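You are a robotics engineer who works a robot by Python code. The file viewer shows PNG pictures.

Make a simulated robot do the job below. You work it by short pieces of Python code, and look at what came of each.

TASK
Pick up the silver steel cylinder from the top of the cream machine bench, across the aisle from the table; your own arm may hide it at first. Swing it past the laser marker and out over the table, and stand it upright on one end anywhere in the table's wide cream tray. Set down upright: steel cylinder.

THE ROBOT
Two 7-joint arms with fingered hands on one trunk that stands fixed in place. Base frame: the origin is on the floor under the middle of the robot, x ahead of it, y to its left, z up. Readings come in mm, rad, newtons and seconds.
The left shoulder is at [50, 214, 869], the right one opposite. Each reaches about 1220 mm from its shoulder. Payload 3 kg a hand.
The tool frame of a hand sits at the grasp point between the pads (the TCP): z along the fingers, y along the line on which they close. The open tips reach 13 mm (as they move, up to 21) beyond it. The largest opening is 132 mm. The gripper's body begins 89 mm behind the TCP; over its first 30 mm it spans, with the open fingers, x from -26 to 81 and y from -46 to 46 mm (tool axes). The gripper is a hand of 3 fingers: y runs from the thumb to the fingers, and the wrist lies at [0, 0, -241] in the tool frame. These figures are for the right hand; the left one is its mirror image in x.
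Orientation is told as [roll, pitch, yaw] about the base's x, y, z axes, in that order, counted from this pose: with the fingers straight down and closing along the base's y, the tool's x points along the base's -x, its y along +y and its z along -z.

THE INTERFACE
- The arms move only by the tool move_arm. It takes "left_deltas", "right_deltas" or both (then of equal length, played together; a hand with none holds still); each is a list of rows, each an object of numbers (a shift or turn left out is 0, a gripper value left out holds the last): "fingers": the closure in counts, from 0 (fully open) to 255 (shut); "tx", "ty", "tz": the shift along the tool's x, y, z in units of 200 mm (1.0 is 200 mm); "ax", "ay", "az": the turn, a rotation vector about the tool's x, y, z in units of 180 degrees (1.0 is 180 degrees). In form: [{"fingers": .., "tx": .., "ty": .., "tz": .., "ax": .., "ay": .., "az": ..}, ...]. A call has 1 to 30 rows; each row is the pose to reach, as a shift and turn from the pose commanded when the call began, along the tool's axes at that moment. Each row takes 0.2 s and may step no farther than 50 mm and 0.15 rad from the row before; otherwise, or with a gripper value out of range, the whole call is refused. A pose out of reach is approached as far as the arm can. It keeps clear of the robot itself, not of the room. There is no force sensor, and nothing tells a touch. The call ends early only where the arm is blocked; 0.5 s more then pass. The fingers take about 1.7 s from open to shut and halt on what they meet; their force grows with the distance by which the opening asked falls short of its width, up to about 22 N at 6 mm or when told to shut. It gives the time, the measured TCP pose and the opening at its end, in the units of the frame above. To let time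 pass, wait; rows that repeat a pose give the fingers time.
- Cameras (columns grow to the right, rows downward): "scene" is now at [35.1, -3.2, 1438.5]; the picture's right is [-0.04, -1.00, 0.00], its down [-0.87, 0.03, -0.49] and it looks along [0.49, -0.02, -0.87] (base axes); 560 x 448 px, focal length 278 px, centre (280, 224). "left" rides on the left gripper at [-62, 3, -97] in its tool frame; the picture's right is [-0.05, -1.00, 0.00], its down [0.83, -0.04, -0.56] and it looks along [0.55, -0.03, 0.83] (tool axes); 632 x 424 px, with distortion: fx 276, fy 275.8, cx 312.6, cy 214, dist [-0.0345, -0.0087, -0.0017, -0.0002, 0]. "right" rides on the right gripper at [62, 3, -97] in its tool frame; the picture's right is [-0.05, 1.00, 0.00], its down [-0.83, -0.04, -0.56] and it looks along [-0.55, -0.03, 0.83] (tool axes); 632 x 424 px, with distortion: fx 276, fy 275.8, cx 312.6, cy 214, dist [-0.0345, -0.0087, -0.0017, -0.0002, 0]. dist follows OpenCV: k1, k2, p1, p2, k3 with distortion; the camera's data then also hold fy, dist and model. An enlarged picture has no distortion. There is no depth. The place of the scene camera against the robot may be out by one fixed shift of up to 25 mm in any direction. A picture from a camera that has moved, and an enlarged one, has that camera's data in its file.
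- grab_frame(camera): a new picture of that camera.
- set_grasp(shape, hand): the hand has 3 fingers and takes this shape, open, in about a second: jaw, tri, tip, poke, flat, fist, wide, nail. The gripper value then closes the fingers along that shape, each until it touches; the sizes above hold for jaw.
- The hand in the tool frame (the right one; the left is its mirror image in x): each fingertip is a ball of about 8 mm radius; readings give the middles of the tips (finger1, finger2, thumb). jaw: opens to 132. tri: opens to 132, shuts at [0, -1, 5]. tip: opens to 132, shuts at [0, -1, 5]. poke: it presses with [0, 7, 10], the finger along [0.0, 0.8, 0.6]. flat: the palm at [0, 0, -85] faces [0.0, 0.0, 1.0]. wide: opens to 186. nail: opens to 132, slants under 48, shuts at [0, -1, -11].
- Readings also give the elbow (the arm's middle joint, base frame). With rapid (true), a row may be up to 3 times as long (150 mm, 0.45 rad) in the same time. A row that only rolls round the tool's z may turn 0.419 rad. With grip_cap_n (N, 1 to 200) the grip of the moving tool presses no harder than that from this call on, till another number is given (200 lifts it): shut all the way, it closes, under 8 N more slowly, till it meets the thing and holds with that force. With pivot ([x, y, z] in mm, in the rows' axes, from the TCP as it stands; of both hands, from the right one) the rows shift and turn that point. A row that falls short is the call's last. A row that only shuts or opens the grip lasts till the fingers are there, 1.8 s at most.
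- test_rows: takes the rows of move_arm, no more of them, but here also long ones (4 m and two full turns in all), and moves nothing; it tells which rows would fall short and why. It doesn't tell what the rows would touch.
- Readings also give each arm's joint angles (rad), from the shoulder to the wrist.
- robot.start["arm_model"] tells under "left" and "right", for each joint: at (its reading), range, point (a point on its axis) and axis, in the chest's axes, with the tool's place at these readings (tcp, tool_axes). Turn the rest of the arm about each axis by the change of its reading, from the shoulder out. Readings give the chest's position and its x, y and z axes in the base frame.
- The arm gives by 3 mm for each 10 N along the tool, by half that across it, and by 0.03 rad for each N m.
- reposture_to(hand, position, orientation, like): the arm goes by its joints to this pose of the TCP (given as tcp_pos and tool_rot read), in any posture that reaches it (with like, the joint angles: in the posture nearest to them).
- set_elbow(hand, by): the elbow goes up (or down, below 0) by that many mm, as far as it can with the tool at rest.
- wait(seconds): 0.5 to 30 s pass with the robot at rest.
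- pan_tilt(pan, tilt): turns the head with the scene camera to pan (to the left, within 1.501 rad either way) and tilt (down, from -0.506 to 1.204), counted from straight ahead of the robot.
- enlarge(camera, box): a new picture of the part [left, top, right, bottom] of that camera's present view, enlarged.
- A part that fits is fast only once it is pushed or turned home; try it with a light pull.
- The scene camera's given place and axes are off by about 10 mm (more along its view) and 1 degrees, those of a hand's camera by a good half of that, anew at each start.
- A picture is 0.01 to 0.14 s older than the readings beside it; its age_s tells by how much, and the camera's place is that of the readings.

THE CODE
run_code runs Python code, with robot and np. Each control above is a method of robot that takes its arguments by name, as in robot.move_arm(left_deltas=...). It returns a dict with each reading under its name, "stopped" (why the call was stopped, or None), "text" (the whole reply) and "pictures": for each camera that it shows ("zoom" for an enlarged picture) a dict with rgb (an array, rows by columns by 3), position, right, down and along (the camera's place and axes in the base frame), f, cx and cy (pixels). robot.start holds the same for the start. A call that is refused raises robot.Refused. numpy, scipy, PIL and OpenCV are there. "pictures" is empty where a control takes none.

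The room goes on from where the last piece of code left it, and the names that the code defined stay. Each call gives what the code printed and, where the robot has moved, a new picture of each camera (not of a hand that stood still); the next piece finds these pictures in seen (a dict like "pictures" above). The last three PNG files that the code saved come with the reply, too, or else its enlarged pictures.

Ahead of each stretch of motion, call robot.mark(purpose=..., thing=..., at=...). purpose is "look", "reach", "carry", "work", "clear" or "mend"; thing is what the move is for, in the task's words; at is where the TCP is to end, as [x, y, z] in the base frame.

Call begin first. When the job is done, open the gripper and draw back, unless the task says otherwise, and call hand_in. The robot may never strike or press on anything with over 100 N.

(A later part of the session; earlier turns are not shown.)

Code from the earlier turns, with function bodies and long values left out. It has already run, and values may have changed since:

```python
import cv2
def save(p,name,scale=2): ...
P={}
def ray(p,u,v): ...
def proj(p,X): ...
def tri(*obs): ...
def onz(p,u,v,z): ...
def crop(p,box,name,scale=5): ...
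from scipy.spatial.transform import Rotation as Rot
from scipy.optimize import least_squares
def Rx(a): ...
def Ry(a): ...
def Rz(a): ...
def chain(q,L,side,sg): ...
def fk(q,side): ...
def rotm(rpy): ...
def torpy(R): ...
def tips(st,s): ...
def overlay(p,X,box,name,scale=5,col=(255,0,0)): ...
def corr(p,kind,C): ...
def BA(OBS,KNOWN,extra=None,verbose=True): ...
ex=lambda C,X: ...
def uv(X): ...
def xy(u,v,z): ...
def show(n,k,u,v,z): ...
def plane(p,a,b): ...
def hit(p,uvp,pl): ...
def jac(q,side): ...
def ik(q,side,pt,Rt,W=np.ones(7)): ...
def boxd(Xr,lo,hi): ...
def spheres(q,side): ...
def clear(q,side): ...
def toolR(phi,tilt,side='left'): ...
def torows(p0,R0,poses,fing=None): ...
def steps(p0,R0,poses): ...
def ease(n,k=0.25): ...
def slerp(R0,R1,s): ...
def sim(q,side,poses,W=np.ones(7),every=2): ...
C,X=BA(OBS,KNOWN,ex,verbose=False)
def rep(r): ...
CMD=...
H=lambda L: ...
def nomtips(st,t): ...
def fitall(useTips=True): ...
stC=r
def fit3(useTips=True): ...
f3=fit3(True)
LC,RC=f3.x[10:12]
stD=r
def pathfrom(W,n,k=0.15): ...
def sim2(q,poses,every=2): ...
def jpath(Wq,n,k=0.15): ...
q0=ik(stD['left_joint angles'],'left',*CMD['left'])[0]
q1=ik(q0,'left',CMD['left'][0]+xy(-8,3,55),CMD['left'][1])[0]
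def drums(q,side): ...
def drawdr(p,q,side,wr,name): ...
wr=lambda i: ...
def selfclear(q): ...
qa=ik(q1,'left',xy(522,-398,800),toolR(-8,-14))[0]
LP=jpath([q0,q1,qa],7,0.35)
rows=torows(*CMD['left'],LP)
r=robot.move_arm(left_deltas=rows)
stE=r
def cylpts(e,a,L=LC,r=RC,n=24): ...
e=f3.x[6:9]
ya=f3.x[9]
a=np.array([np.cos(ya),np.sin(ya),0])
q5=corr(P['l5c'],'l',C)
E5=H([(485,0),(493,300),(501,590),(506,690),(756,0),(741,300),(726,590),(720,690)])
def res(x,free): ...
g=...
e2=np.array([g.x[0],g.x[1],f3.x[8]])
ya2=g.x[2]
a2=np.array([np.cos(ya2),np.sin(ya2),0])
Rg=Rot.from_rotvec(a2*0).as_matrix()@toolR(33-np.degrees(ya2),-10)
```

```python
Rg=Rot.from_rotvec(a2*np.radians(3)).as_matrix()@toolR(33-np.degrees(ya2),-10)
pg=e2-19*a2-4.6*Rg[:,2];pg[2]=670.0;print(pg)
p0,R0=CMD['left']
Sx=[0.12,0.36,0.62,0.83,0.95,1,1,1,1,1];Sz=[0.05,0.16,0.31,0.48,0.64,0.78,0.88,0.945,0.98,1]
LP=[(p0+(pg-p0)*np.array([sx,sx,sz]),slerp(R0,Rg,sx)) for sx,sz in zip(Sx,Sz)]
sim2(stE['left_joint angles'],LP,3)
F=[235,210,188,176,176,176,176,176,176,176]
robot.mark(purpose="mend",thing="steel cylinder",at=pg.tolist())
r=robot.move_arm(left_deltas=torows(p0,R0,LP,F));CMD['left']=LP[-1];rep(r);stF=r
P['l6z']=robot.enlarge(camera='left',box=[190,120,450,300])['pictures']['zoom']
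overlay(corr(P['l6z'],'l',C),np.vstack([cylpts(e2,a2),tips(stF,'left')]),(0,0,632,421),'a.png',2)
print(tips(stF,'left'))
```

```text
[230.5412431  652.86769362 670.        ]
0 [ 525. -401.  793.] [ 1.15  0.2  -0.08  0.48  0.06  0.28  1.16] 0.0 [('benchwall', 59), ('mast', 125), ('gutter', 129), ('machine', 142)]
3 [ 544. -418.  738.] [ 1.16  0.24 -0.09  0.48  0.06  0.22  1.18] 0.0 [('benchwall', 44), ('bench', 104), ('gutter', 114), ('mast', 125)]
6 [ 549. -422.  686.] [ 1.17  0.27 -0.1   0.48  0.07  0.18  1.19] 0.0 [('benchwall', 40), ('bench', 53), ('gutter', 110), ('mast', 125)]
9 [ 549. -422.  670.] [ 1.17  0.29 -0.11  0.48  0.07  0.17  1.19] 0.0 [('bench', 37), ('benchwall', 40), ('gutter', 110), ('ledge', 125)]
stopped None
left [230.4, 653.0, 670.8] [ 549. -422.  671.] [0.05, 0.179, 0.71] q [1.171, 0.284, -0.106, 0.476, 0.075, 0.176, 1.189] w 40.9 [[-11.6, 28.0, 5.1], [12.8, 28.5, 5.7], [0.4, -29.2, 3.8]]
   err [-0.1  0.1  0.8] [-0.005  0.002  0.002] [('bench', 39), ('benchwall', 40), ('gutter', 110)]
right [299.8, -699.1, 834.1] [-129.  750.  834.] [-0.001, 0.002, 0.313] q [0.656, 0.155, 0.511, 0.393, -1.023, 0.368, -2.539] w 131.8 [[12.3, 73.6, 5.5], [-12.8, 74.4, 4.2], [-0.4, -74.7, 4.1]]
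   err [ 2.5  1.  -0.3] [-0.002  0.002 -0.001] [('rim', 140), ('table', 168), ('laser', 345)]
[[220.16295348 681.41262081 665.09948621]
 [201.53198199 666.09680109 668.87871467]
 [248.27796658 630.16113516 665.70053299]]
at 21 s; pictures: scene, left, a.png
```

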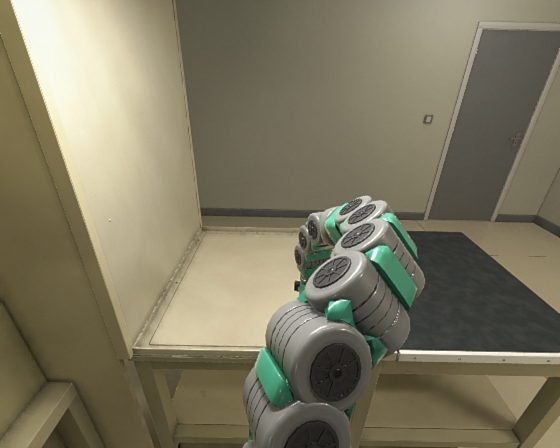

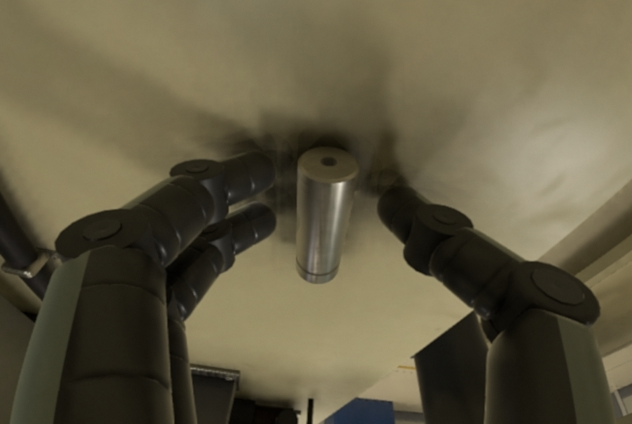

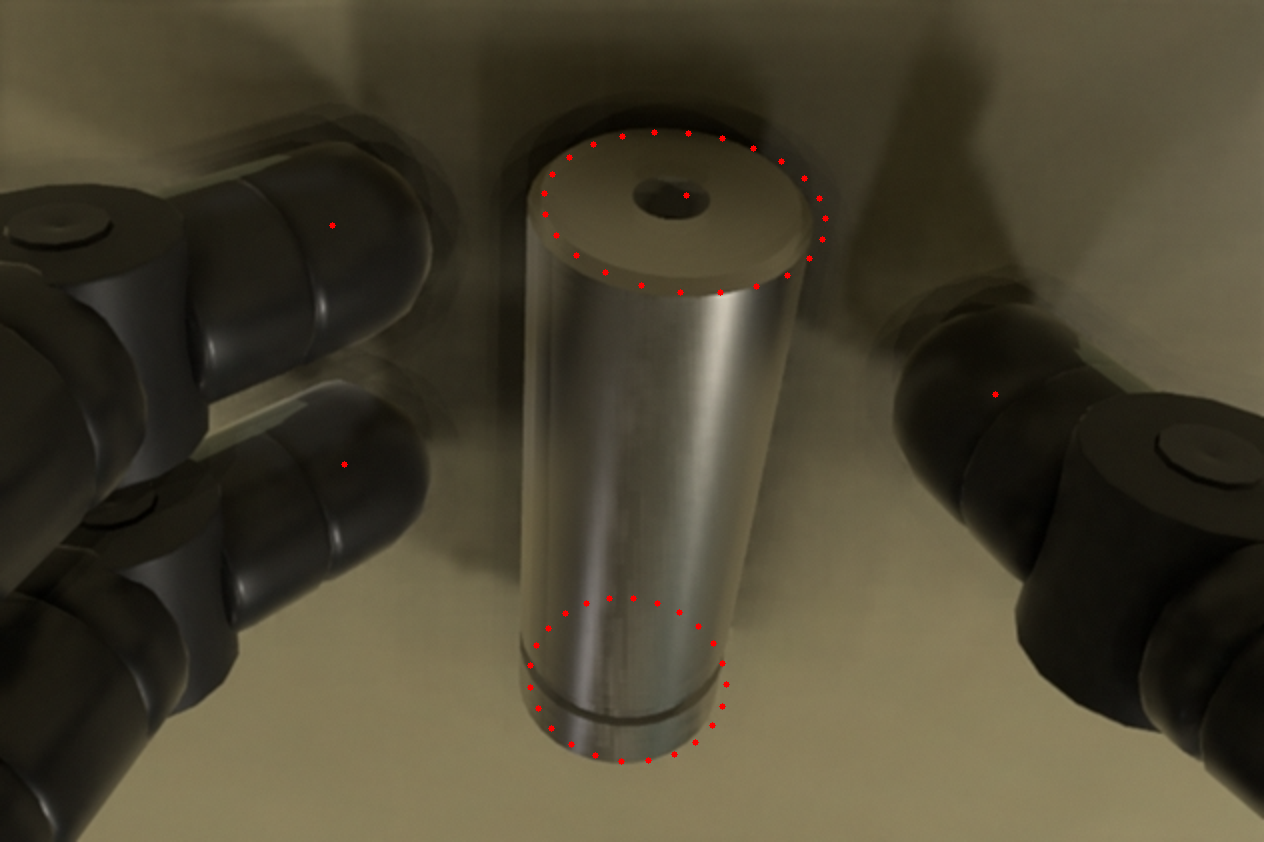

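```python
p0,R0=CMD['left'];pn=p0+np.array([0,0,-3.0])+0.6*np.cross([0,0,1],a2)
robot.mark(purpose="mend",thing="steel cylinder",at=pn.tolist())
r=robot.move_arm(left_deltas=torows(p0,R0,[(pn,R0)]));CMD['left']=(pn,R0);rep(r);stG=r
P['l7z']=robot.enlarge(camera='left',box=[190,120,450,300])['pictures']['zoom']
overlay(corr(P['l7z'],'l',C),np.vstack([cylpts(e2,a2),tips(stG,'left')]),(0,0,632,421),'a.png',2)
print(tips(stG,'left'))
```

```text
stopped None
left [230.3, 653.2, 670.4] [ 549. -422.  670.] [0.04, 0.177, 0.707] q [1.175, 0.284, -0.101, 0.475, 0.072, 0.178, 1.18] w 40.9 [[-11.6, 28.0, 5.1], [12.8, 28.5, 5.7], [0.4, -29.2, 3.8]]
   err [ 0.1 -0.1  3.4] [-0.012 -0.006  0.001] [('bench', 40), ('benchwall', 41), ('gutter', 108)]
right [299.8, -699.2, 834.0] [-129.  750.  834.] [-0.001, 0.002, 0.313] q [0.656, 0.155, 0.511, 0.393, -1.023, 0.368, -2.539] w 131.8 [[12.3, 73.6, 5.5], [-12.8, 74.4, 4.2], [-0.4, -74.7, 4.1]]
   err [ 2.5  0.9 -0.4] [-0.002  0.002 -0.001] [('rim', 140), ('table', 168), ('laser', 345)]
[[220.14404759 681.58918176 664.44340786]
 [201.46454487 666.3194571  668.16922145]
 [248.18913894 630.3085481  665.58334785]]
at 22 s; pictures: scene, a.png
```

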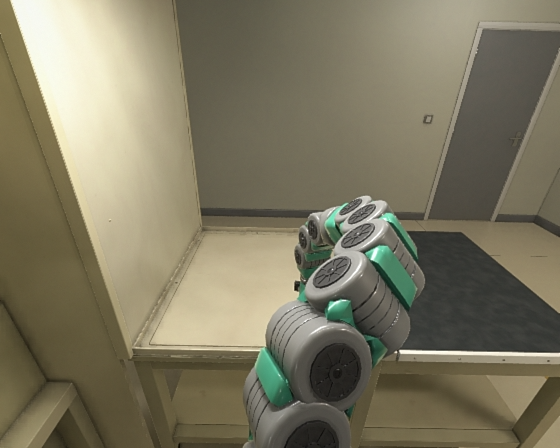

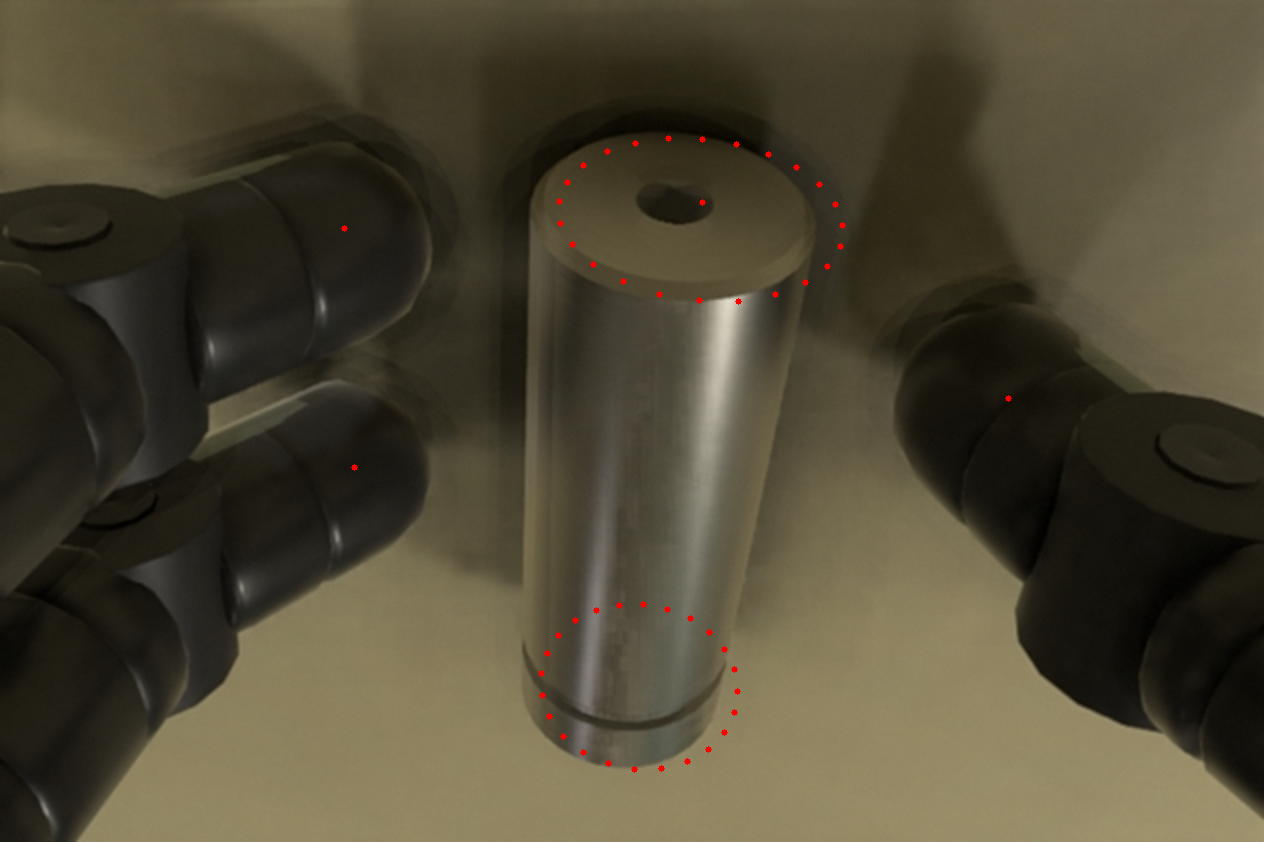

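```python
qq=corr(P['l6z'],'l',C);Rt=rotm(stF['left_tool_rot']);pt=np.array(stF['left_tcp_pos'])
def ontool(u,v,x):
    o,d=ray(qq,u/2,v/2);o=Rt.T@(o-pt);d=Rt.T@d;return (o+d*(x-o[0])/d[0]).round(1)
print('distal hubs',ontool(58,226,-23),ontool(1215,452,-12))
p0,R0=CMD['left'];pn=p0+np.array([0,0,2.7])
rows=torows(p0,R0,[(pn,R0),(pn,R0)],[None,255])
robot.mark(purpose="mend",thing="steel cylinder",at=pn.tolist())
r=robot.move_arm(left_deltas=rows,grip_cap_n=12);CMD['left']=(pn,R0);rep(r);stH=r
P['l8z']=robot.enlarge(camera='left',box=[190,120,450,300])['pictures']['zoom']
save(P['l8z'],'a.png',2)
print(tips(stH,'left'))
```

```text
distal hubs [-23.   38.7 -21.7] [-12.  -33.9 -22.8]
stopped None
left [230.3, 653.2, 671.0] [ 549. -422.  671.] [0.05, 0.176, 0.709] q [1.173, 0.284, -0.106, 0.476, 0.075, 0.176, 1.187] w 17.9 [[-12.3, 16.0, 5.1], [12.1, 15.6, 4.7], [1.4, -18.8, 3.7]]
   err [ 0.1 -0.1  1.3] [-0.003 -0.001  0.001] [('bench', 39), ('benchwall', 41), ('gutter', 109)]
right [299.8, -699.1, 834.1] [-129.  750.  834.] [-0.001, 0.002, 0.313] q [0.656, 0.155, 0.511, 0.393, -1.023, 0.368, -2.539] w 131.8 [[12.3, 73.6, 5.5], [-12.8, 74.4, 4.2], [-0.4, -74.7, 4.1]]
   err [ 2.5  1.  -0.3] [-0.002  0.002 -0.001] [('rim', 140), ('table', 168), ('laser', 345)]
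[[228.35084786 672.9175108  664.61873258]
 [210.440576   657.00155382 669.2646421 ]
 [240.74233352 637.66293585 666.68174707]]
at 24 s; pictures: scene, left, a.png
```

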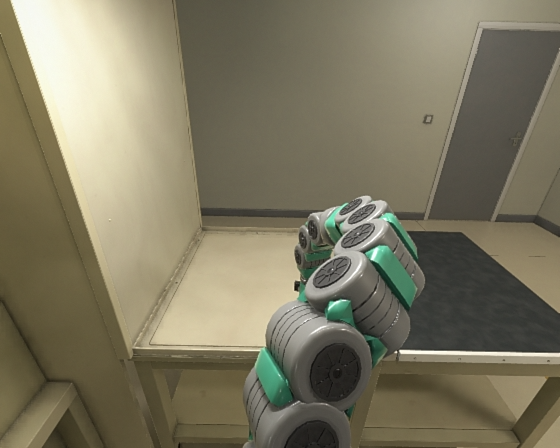

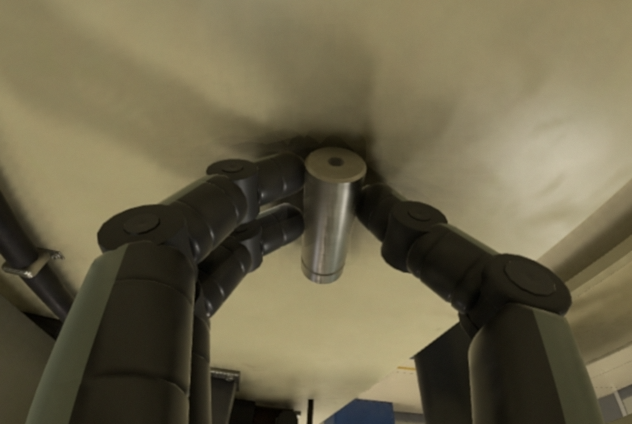

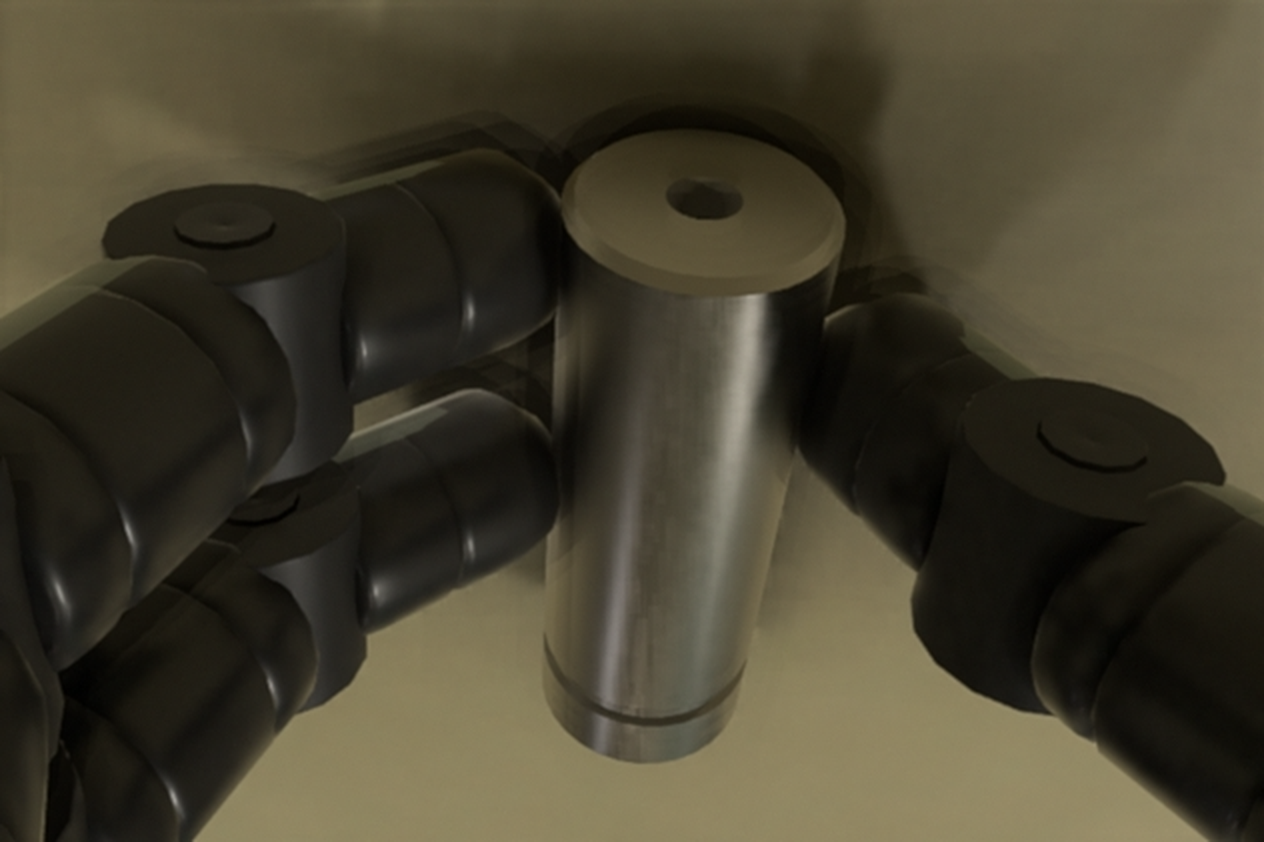

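```python
p0,R0=CMD['left'];LP=[(p0+np.array([0,0,z]),R0) for z in [3,8,14,20]]
robot.mark(purpose="carry",thing="steel cylinder",at=LP[-1][0].tolist())
r=robot.move_arm(left_deltas=torows(p0,R0,LP));CMD['left']=LP[-1];rep(r);stI=r
P['l9z']=robot.enlarge(camera='left',box=[190,120,450,300])['pictures']['zoom']
save(P['l9z'],'a.png',2)
```

```text
stopped None
left [229.2, 652.5, 690.9] [ 548. -422.  691.] [0.054, 0.177, 0.71] q [1.169, 0.269, -0.106, 0.478, 0.075, 0.187, 1.183] w 11.7 [[-11.8, 8.1, 2.6], [11.5, 4.8, 2.0], [-0.3, -6.2, -1.2]]
   err [-1.  -0.8  1.2] [-0.001  0.003  0.002] [('benchwall', 40), ('bench', 59), ('gutter', 109)]
right [299.8, -699.1, 834.1] [-129.  750.  834.] [-0.001, 0.002, 0.313] q [0.656, 0.155, 0.511, 0.393, -1.023, 0.368, -2.539] w 131.8 [[12.3, 73.6, 5.5], [-12.8, 74.4, 4.2], [-0.4, -74.7, 4.1]]
   err [ 2.5  1.  -0.3] [-0.002  0.002 -0.001] [('rim', 140), ('table', 168), ('laser', 345)]
at 25 s; pictures: scene, left, a.png
```

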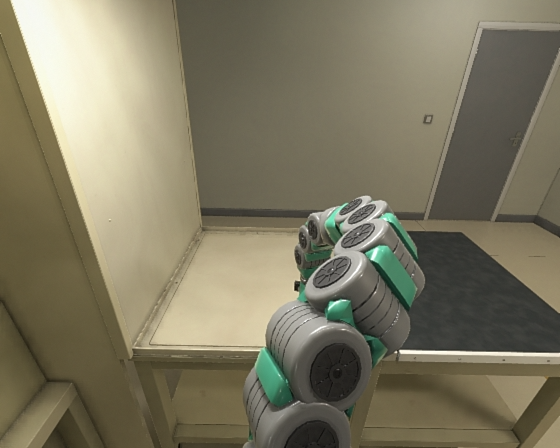

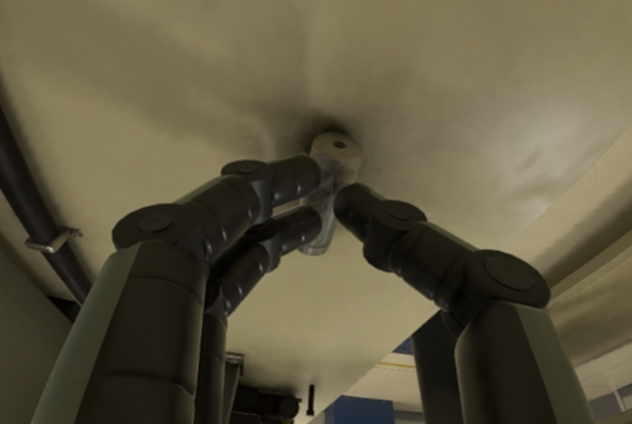

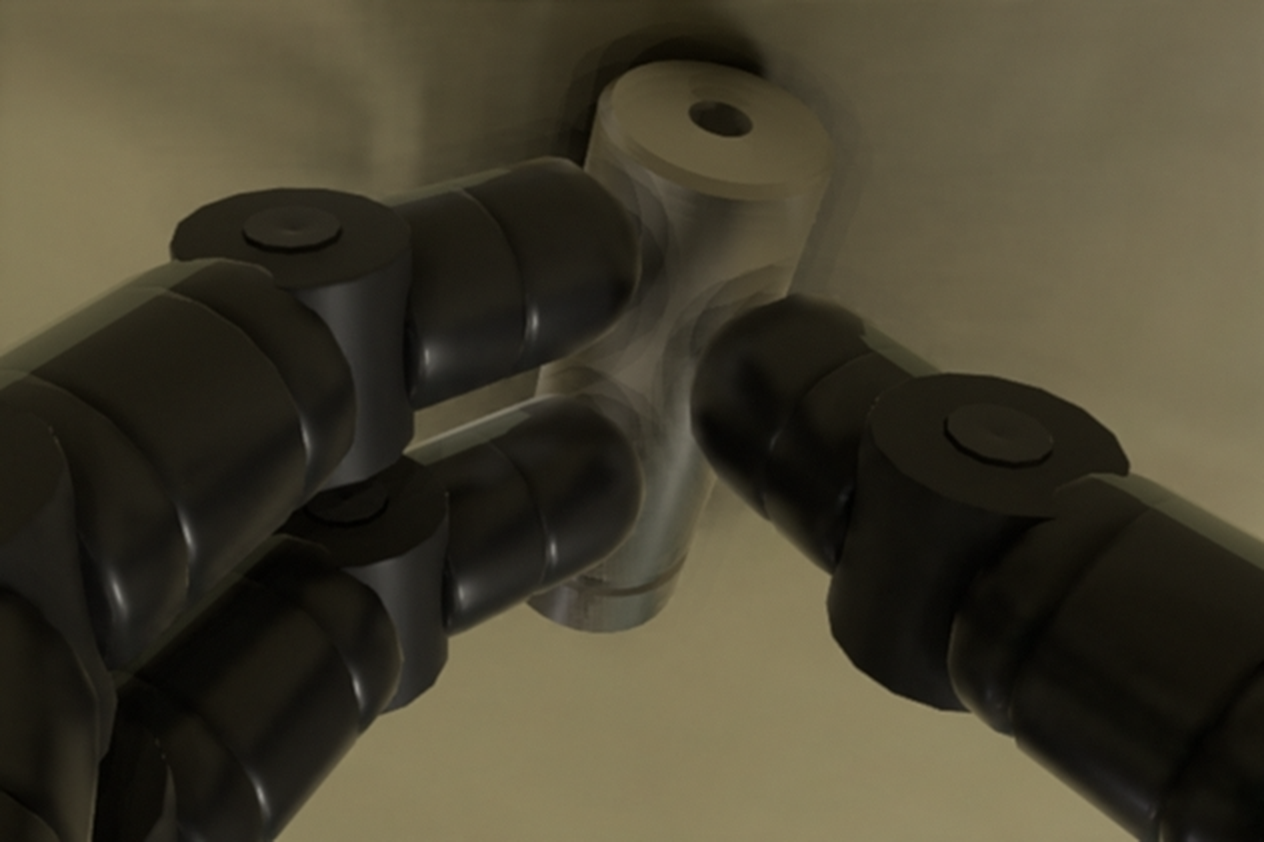

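```python
g=robot.grab_frame(camera='left');print({k:v for k,v in g.items() if k!='pictures'})
P['l10']=g['pictures']['left']
P['l10z']=robot.enlarge(camera='left',box=[190,100,450,280])['pictures']['zoom']
overlay(corr(P['l9z'],'l',C),tips(stI,'left'),(0,0,632,421),'a.png',2)
overlay(corr(P['l10z'],'l',C),tips(stI,'left'),(0,0,632,421),'b.png',2)
print(stI['text']);print(stH['time_s'],stG['time_s'],stD['time_s'],stC['time_s'])
```

```text
{'stopped': None, 'text': 'taken', 'taken': ''}
time_s: 25.0
left_tcp_pos: [229.2, 652.5, 690.9]
left_tool_rot: [0.054, 0.177, 0.71]
left_grip_width: 11.7
left_shape: jaw
left_fingertips: [[-11.8, 8.1, 2.6], [11.5, 4.8, 2.0], [-0.3, -6.2, -1.2]]
left_joint angles: [1.169, 0.269, -0.106, 0.478, 0.075, 0.187, 1.183]
left_elbow: [260.2, 588.7, 1204.4]
right_tcp_pos: [299.8, -699.1, 834.1]
right_tool_rot: [-0.001, 0.002, 0.313]
right_grip_width: 131.8
right_shape: jaw
right_fingertips: [[12.3, 73.6, 5.5], [-12.8, 74.4, 4.2], [-0.4, -74.7, 4.1]]
right_joint angles: [0.656, 0.155, 0.511, 0.393, -1.023, 0.368, -2.539]
right_elbow: [137.7, -575.3, 1267.0]
left joints allow a turn about the tool's z of: [4.712, -2.269]
chest position: [-0.3, -1.9, 954.6]
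chest axes: [[1.0, 0.0, 0.0], [0.0, 1.0, 0.0], [0.0, 0.0, 1.0]]
head pan, tilt: [-1.0, 0.449]
23.7 22.0 15.2 13.5
at 25 s; pictures: a.png, b.png
```

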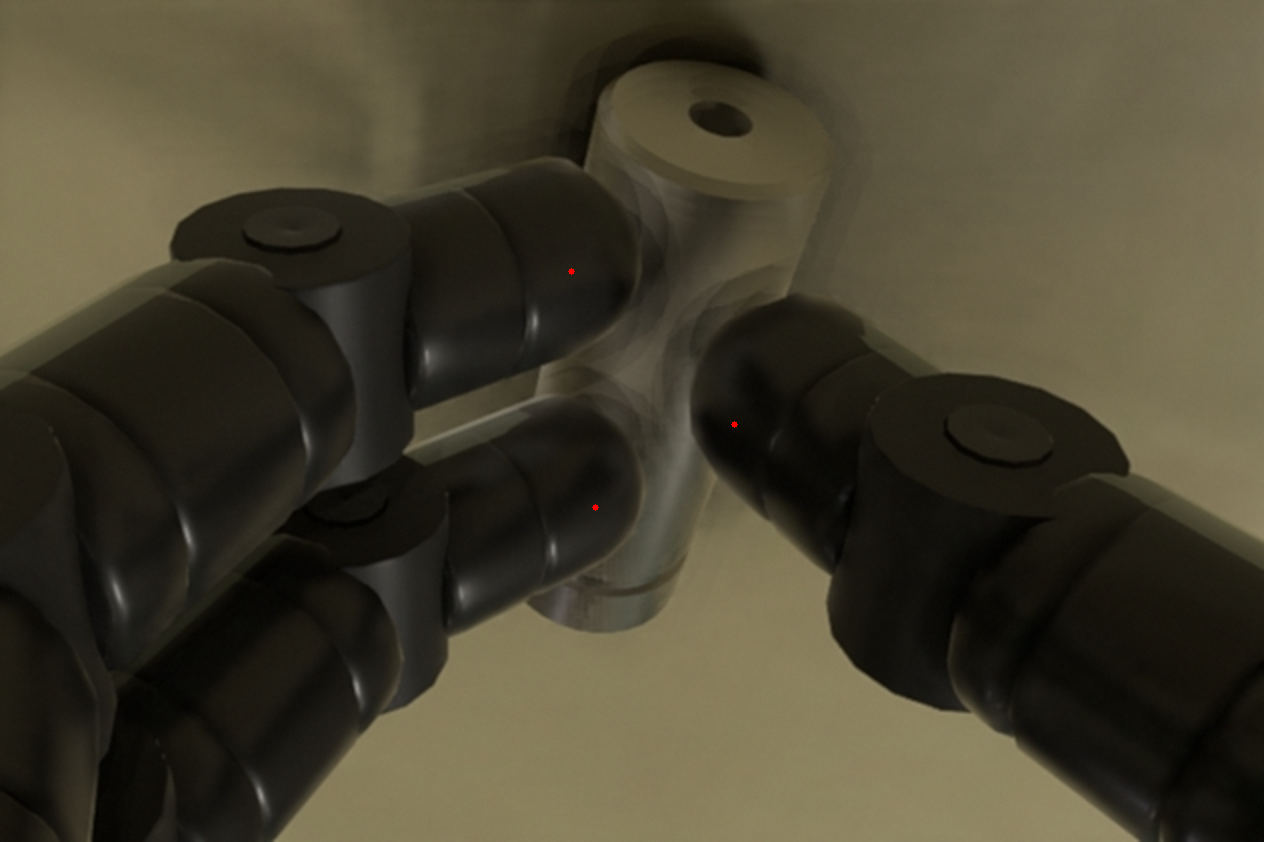

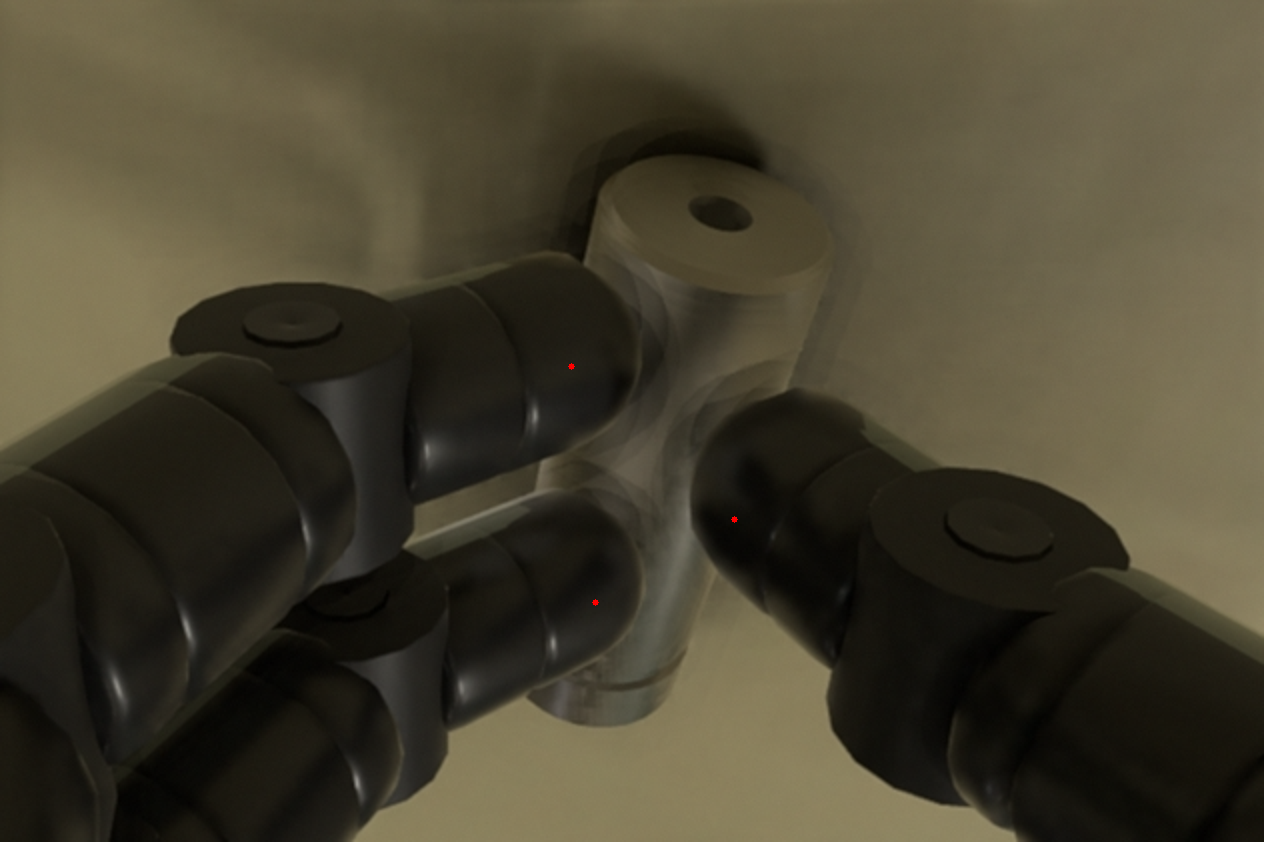

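```python
def fitlying(p,edges,hole,x0):
    q=corr(p,'l',C)
    def res(x):
        e=x[:3];a=np.array([np.cos(x[3]),np.sin(x[3]),0]);r=[]
        for u,v in edges:
            o,d=ray(q,u,v);n=np.cross(d,a);r.append((abs((e-o)@n)/np.linalg.norm(n)-RC)/0.15)
        return r+list(proj(q,e)[0]-hole)+[(x[2]-668)/0.7]
    g=least_squares(res,x0);print(g.x.round(3),g.fun.round(1));return g.x
x=fitlying(P['l10z'],H([(598,205),(585,260),(539,462),(527,695),(833,245),(790,385),(715,580),(672,700)]),(360,106.5),[244,665,668,0.6])
e3=x[:3];ya3=x[3];a3=np.array([np.cos(ya3),np.sin(ya3),0])
Rg=Rot.from_rotvec(a3*np.radians(1.5)).as_matrix()@toolR(33-np.degrees(ya3),-5)
tz=(np.array([[-12,16.5,5.2],[12,16.5,5.2],[0,-18,3.8]])@Rg.T)[:,2]
pg=e3-26.5*a3-4.6*Rg[:,2]-0.6*np.cross([0,0,1],a3);pg[2]=664.7-tz[0]-1.1;print(pg,tz+pg[2]+1.1-667.2)
p0,R0=CMD['left']
Sx=[0.25,0.6,0.9,1,1,1];Sz=[0,0.05,0.3,0.65,0.9,1]
LP=[(p0+(pg-p0)*np.array([sx,sx,sz]),slerp(R0,Rg,sx)) for sx,sz in zip(Sx,Sz)]
print(steps(p0,R0,LP))
robot.mark(purpose="mend",thing="steel cylinder",at=pg.tolist())
r=robot.move_arm(left_deltas=torows(p0,R0,LP,[180]*6),grip_cap_n=200);CMD['left']=LP[-1];rep(r);stJ=r
P['l11z']=robot.enlarge(camera='left',box=[190,100,450,280])['pictures']['zoom']
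overlay(corr(P['l11z'],'l',C),np.vstack([cylpts(e3,a3),tips(stJ,'left')]),(0,0,632,421),'a.png',2)
print(tips(stJ,'left'))
```

```text
[242.11  659.64  666.051   0.602] [ -1.2   0.9   9.1 -13.1   2.1   3.7  -4.3  -8.   -2.5  -0.6  -2.8]
[221.00064968 644.27501562 669.39202817] [-2.5        -0.40897896 -0.96339954]
(np.float64(7.223443008206181), 0.047511057698508004)
stopped None
left [220.8, 644.1, 671.1] [ 536. -420.  671.] [0.028, 0.089, 0.607] q [1.171, 0.267, -0.051, 0.517, 0.016, 0.113, 1.061] w 39.2 [[-11.6, 26.7, 4.3], [11.7, 27.1, 4.9], [-0.1, -28.6, 4.1]]
   err [-0.2 -0.2  1.7] [0.    0.002 0.003] [('bench', 36), ('benchwall', 64), ('gutter', 113)]
right [299.9, -699.1, 834.1] [-129.  750.  834.] [-0.001, 0.002, 0.313] q [0.656, 0.155, 0.511, 0.393, -1.023, 0.368, -2.539] w 131.8 [[12.3, 73.6, 5.5], [-12.8, 74.4, 4.2], [-0.4, -74.7, 4.1]]
   err [ 2.6  1.  -0.3] [-0.002  0.002 -0.001] [('rim', 140), ('table', 168), ('laser', 345)]
[[214.7383367  672.53117087 666.53220392]
 [195.39570282 659.60568823 668.01693057]
 [236.76589546 620.52094352 666.21141351]]
at 27 s; pictures: scene, left, a.png
```

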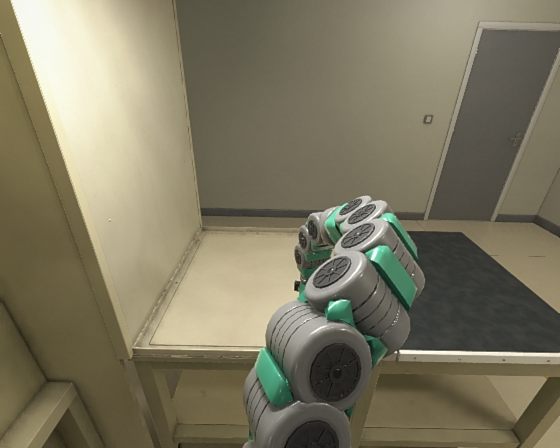

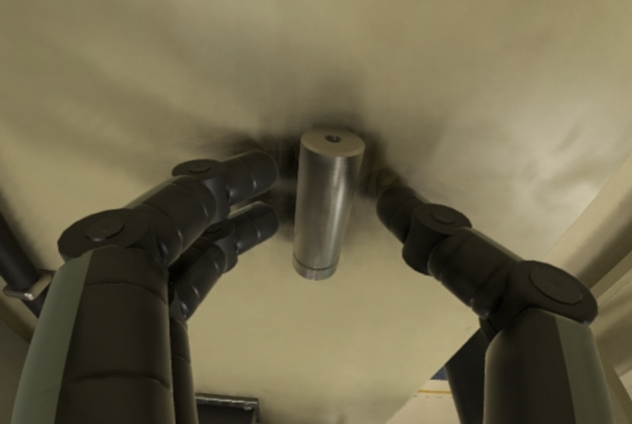

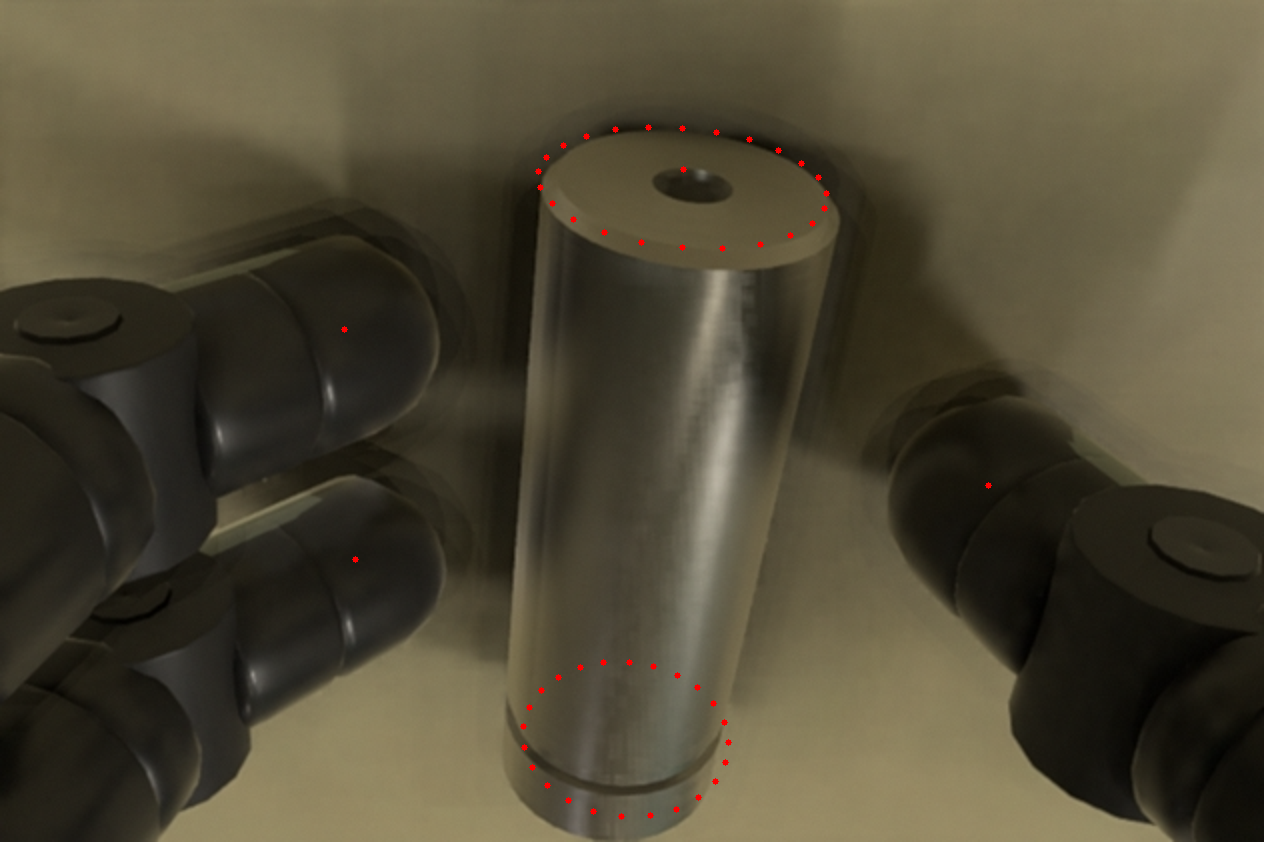

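```python
x=fitlying(P['l11z'],H([(541,190),(527,400),(513,600),(506,710),(839,220),(800,400),(755,600),(728,725)]),(346.5,92.5),[244,665,668,0.6])
e4=x[:3];ya4=x[3];a4=np.array([np.cos(ya4),np.sin(ya4),0]);b4=np.cross([0,0,1],a4)
tJ=nomtips(stJ,[[-12,27,5.2],[12,27,5.2],[0,-28.6,3.9]])
print(np.stack([(tJ-e4)@a4,(tJ-e4)@b4,(tJ-e4)[:,2]],1).round(1))
overlay(corr(P['l11z'],'l',C),np.vstack([cylpts(e4,a4),tJ]),(0,0,632,421),'a.png',2)
```

```text
[242.799 659.455 669.718   0.567] [ 0.2  0.3  0.9  0.9 -0.3  0.4  0.5  1.3 -0.3 -0.   2.5]
[[-16.3  26.4  -4.1]
 [-40.2  25.5  -2. ]
 [-26.1 -29.6  -3.3]]
at 27 s; pictures: a.png
```

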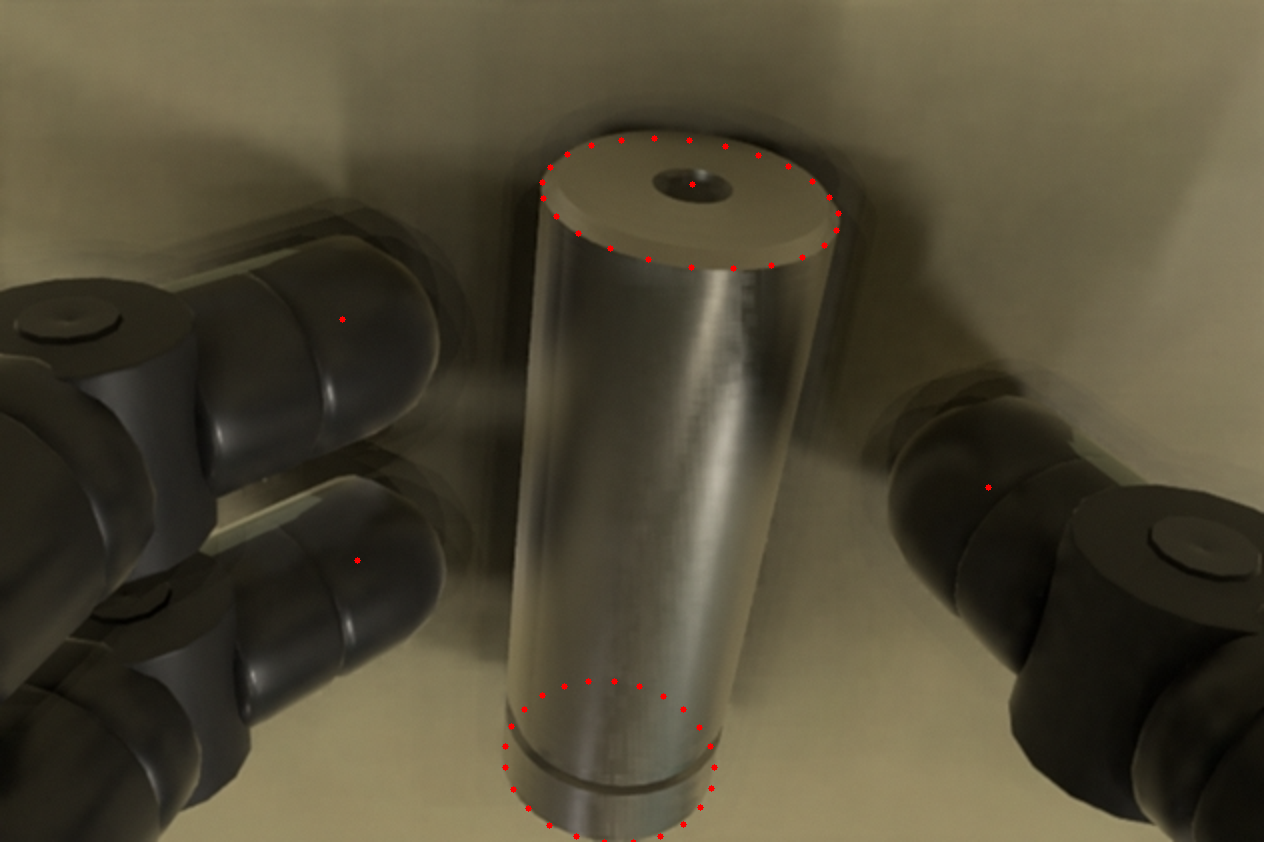

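```python
p0,R0=CMD['left'];pn=p0+np.array([0,0,-1.0])+1.4*b4+0.8*a4;Rn=Rz(ya4-0.607)@R0
robot.mark(purpose="mend",thing="steel cylinder",at=pn.tolist())
r=robot.move_arm(left_deltas=torows(p0,R0,[(pn,Rn),(pn,Rn)],[None,255]));CMD['left']=(pn,Rn);rep(r);stK=r
P['l12z']=robot.enlarge(camera='left',box=[190,110,450,290])['pictures']['zoom'];save(P['l12z'],'a.png',2)
p0,R0=CMD['left'];LP=[(p0+np.array([0,0,z]),R0) for z in [3,7,11]]
robot.mark(purpose="carry",thing="steel cylinder",at=LP[-1][0].tolist())
r=robot.move_arm(left_deltas=torows(p0,R0,LP));CMD['left']=LP[-1];rep(r);stL=r
P['l13z']=robot.enlarge(camera='left',box=[190,110,450,290])['pictures']['zoom'];save(P['l13z'],'b.png',2)
```

```text
stopped None
left [221.1, 644.4, 670.8] [ 536. -420.  671.] [0.027, 0.089, 0.561] q [1.168, 0.267, -0.047, 0.517, -0.003, 0.112, 1.031] w 21.9 [[-12.6, 18.6, 5.0], [11.7, 17.1, 5.0], [0.0, -21.3, 3.6]]
   err [ 0.2 -1.5  2.4] [-0.     0.002 -0.003] [('bench', 36), ('benchwall', 63), ('gutter', 113)]
right [299.9, -699.0, 834.1] [-129.  750.  834.] [-0.001, 0.002, 0.313] q [0.656, 0.155, 0.511, 0.393, -1.023, 0.368, -2.539] w 131.8 [[12.3, 73.6, 5.5], [-12.8, 74.4, 4.2], [-0.4, -74.7, 4.1]]
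   err [ 2.6  1.1 -0.3] [-0.002  0.002 -0.001] [('rim', 140), ('table', 168), ('laser', 345)]
stopped None
left [220.9, 645.2, 679.8] [ 537. -421.  680.] [0.027, 0.089, 0.561] q [1.169, 0.26, -0.047, 0.517, -0.003, 0.117, 1.028] w 18.4 [[-12.2, 15.0, 5.6], [11.2, 15.2, 4.6], [0.0, -18.3, 3.0]]
   err [-0.  -0.7  0.4] [-0.     0.002 -0.003] [('bench', 46), ('benchwall', 62), ('gutter', 111)]
right [299.8, -699.1, 834.1] [-129.  750.  834.] [-0.001, 0.002, 0.313] q [0.656, 0.155, 0.511, 0.393, -1.023, 0.368, -2.539] w 131.8 [[12.3, 73.6, 5.5], [-12.8, 74.4, 4.2], [-0.4, -74.7, 4.1]]
   err [ 2.5  1.  -0.3] [-0.002  0.002 -0.001] [('rim', 140), ('table', 168), ('laser', 345)]
at 29 s; pictures: scene, left, a.png, b.png
```

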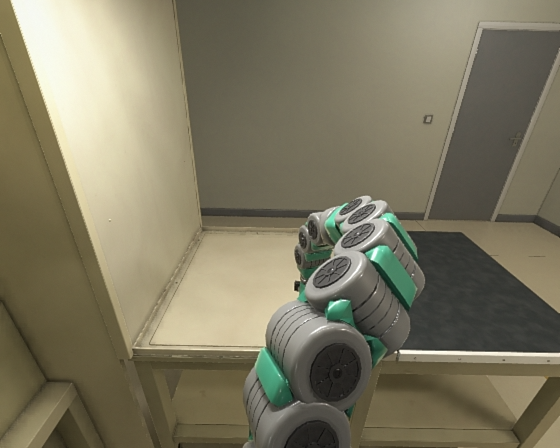

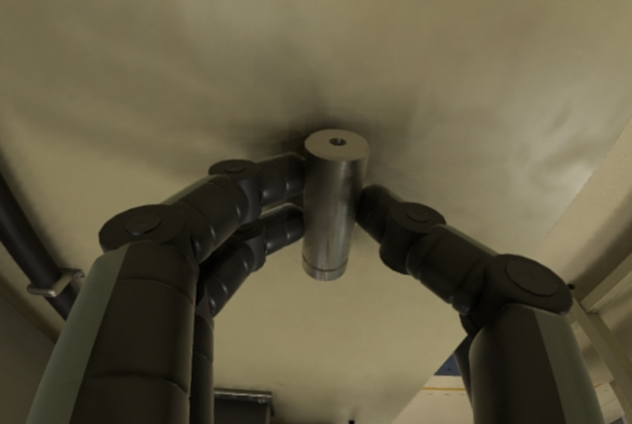

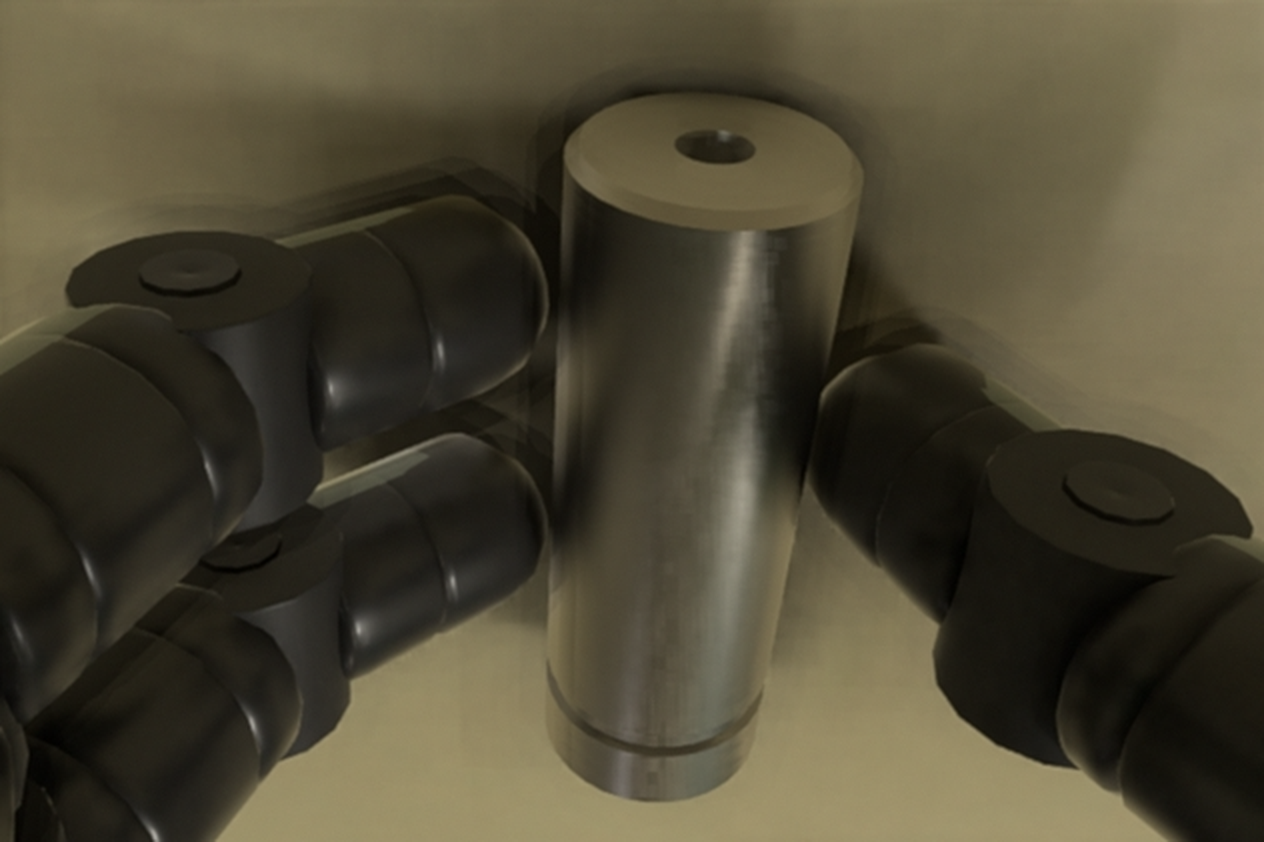

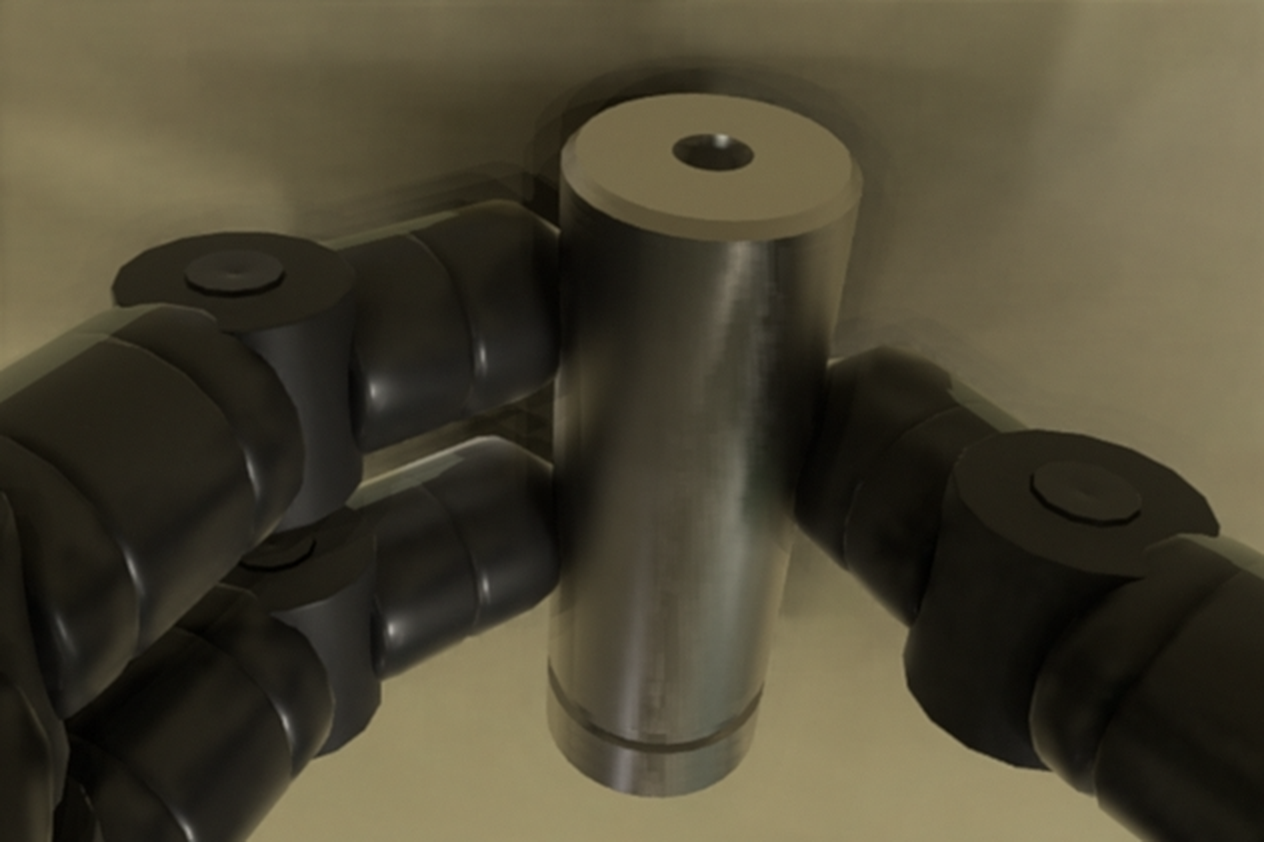

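```python
P['l14z']=robot.enlarge(camera='left',box=[190,110,450,290])['pictures']['zoom']
r=robot.wait(seconds=2);rep(r);stM=r
P['l15z']=robot.enlarge(camera='left',box=[190,110,450,290])['pictures']['zoom'];save(P['l15z'],'a.png',2)
def track(pa,pb,pts,w=22):
    A=cv2.cvtColor(pa['rgb'].astype(np.uint8),cv2.COLOR_RGB2GRAY);B=cv2.cvtColor(pb['rgb'].astype(np.uint8),cv2.COLOR_RGB2GRAY)
    p=np.array(pts,np.float32).reshape(-1,1,2);n,st,er=cv2.calcOpticalFlowPyrLK(A,B,p,None,winSize=(2*w+1,2*w+1),maxLevel=2);return (n-p).reshape(-1,2).round(2).tolist()
TP=[(356,76),(328,385),(117,135),(543,245)]
print(track(P['l13z'],P['l14z'],TP),track(P['l14z'],P['l15z'],TP))
```

```text
stopped None
left [220.0, 644.0, 680.5] [ 535. -420.  680.] [0.027, 0.089, 0.561] q [1.169, 0.258, -0.047, 0.517, -0.003, 0.119, 1.028] w 18.4 [[-12.2, 15.0, 5.6], [11.2, 15.2, 4.6], [0.0, -18.3, 3.0]]
   err [-0.9 -1.9  1.1] [-0.     0.002 -0.003] [('bench', 48), ('benchwall', 62), ('gutter', 111)]
right [299.8, -699.1, 834.1] [-129.  750.  834.] [-0.001, 0.002, 0.313] q [0.656, 0.155, 0.511, 0.393, -1.023, 0.368, -2.539] w 131.8 [[12.3, 73.6, 5.5], [-12.8, 74.4, 4.2], [-0.4, -74.7, 4.1]]
   err [ 2.5  1.  -0.3] [-0.002  0.002 -0.001] [('rim', 140), ('table', 168), ('laser', 345)]
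[[0.0, 0.0], [-0.009999999776482582, -0.029999999329447746], [-0.019999999552965164, 0.029999999329447746], [-0.03999999910593033, -0.009999999776482582]] [[-0.0, 0.029999999329447746], [-0.07000000029802322, -0.10999999940395355], [0.03999999910593033, 0.029999999329447746], [-0.05999999865889549, 0.03999999910593033]]
at 31 s; pictures: scene, a.png
```

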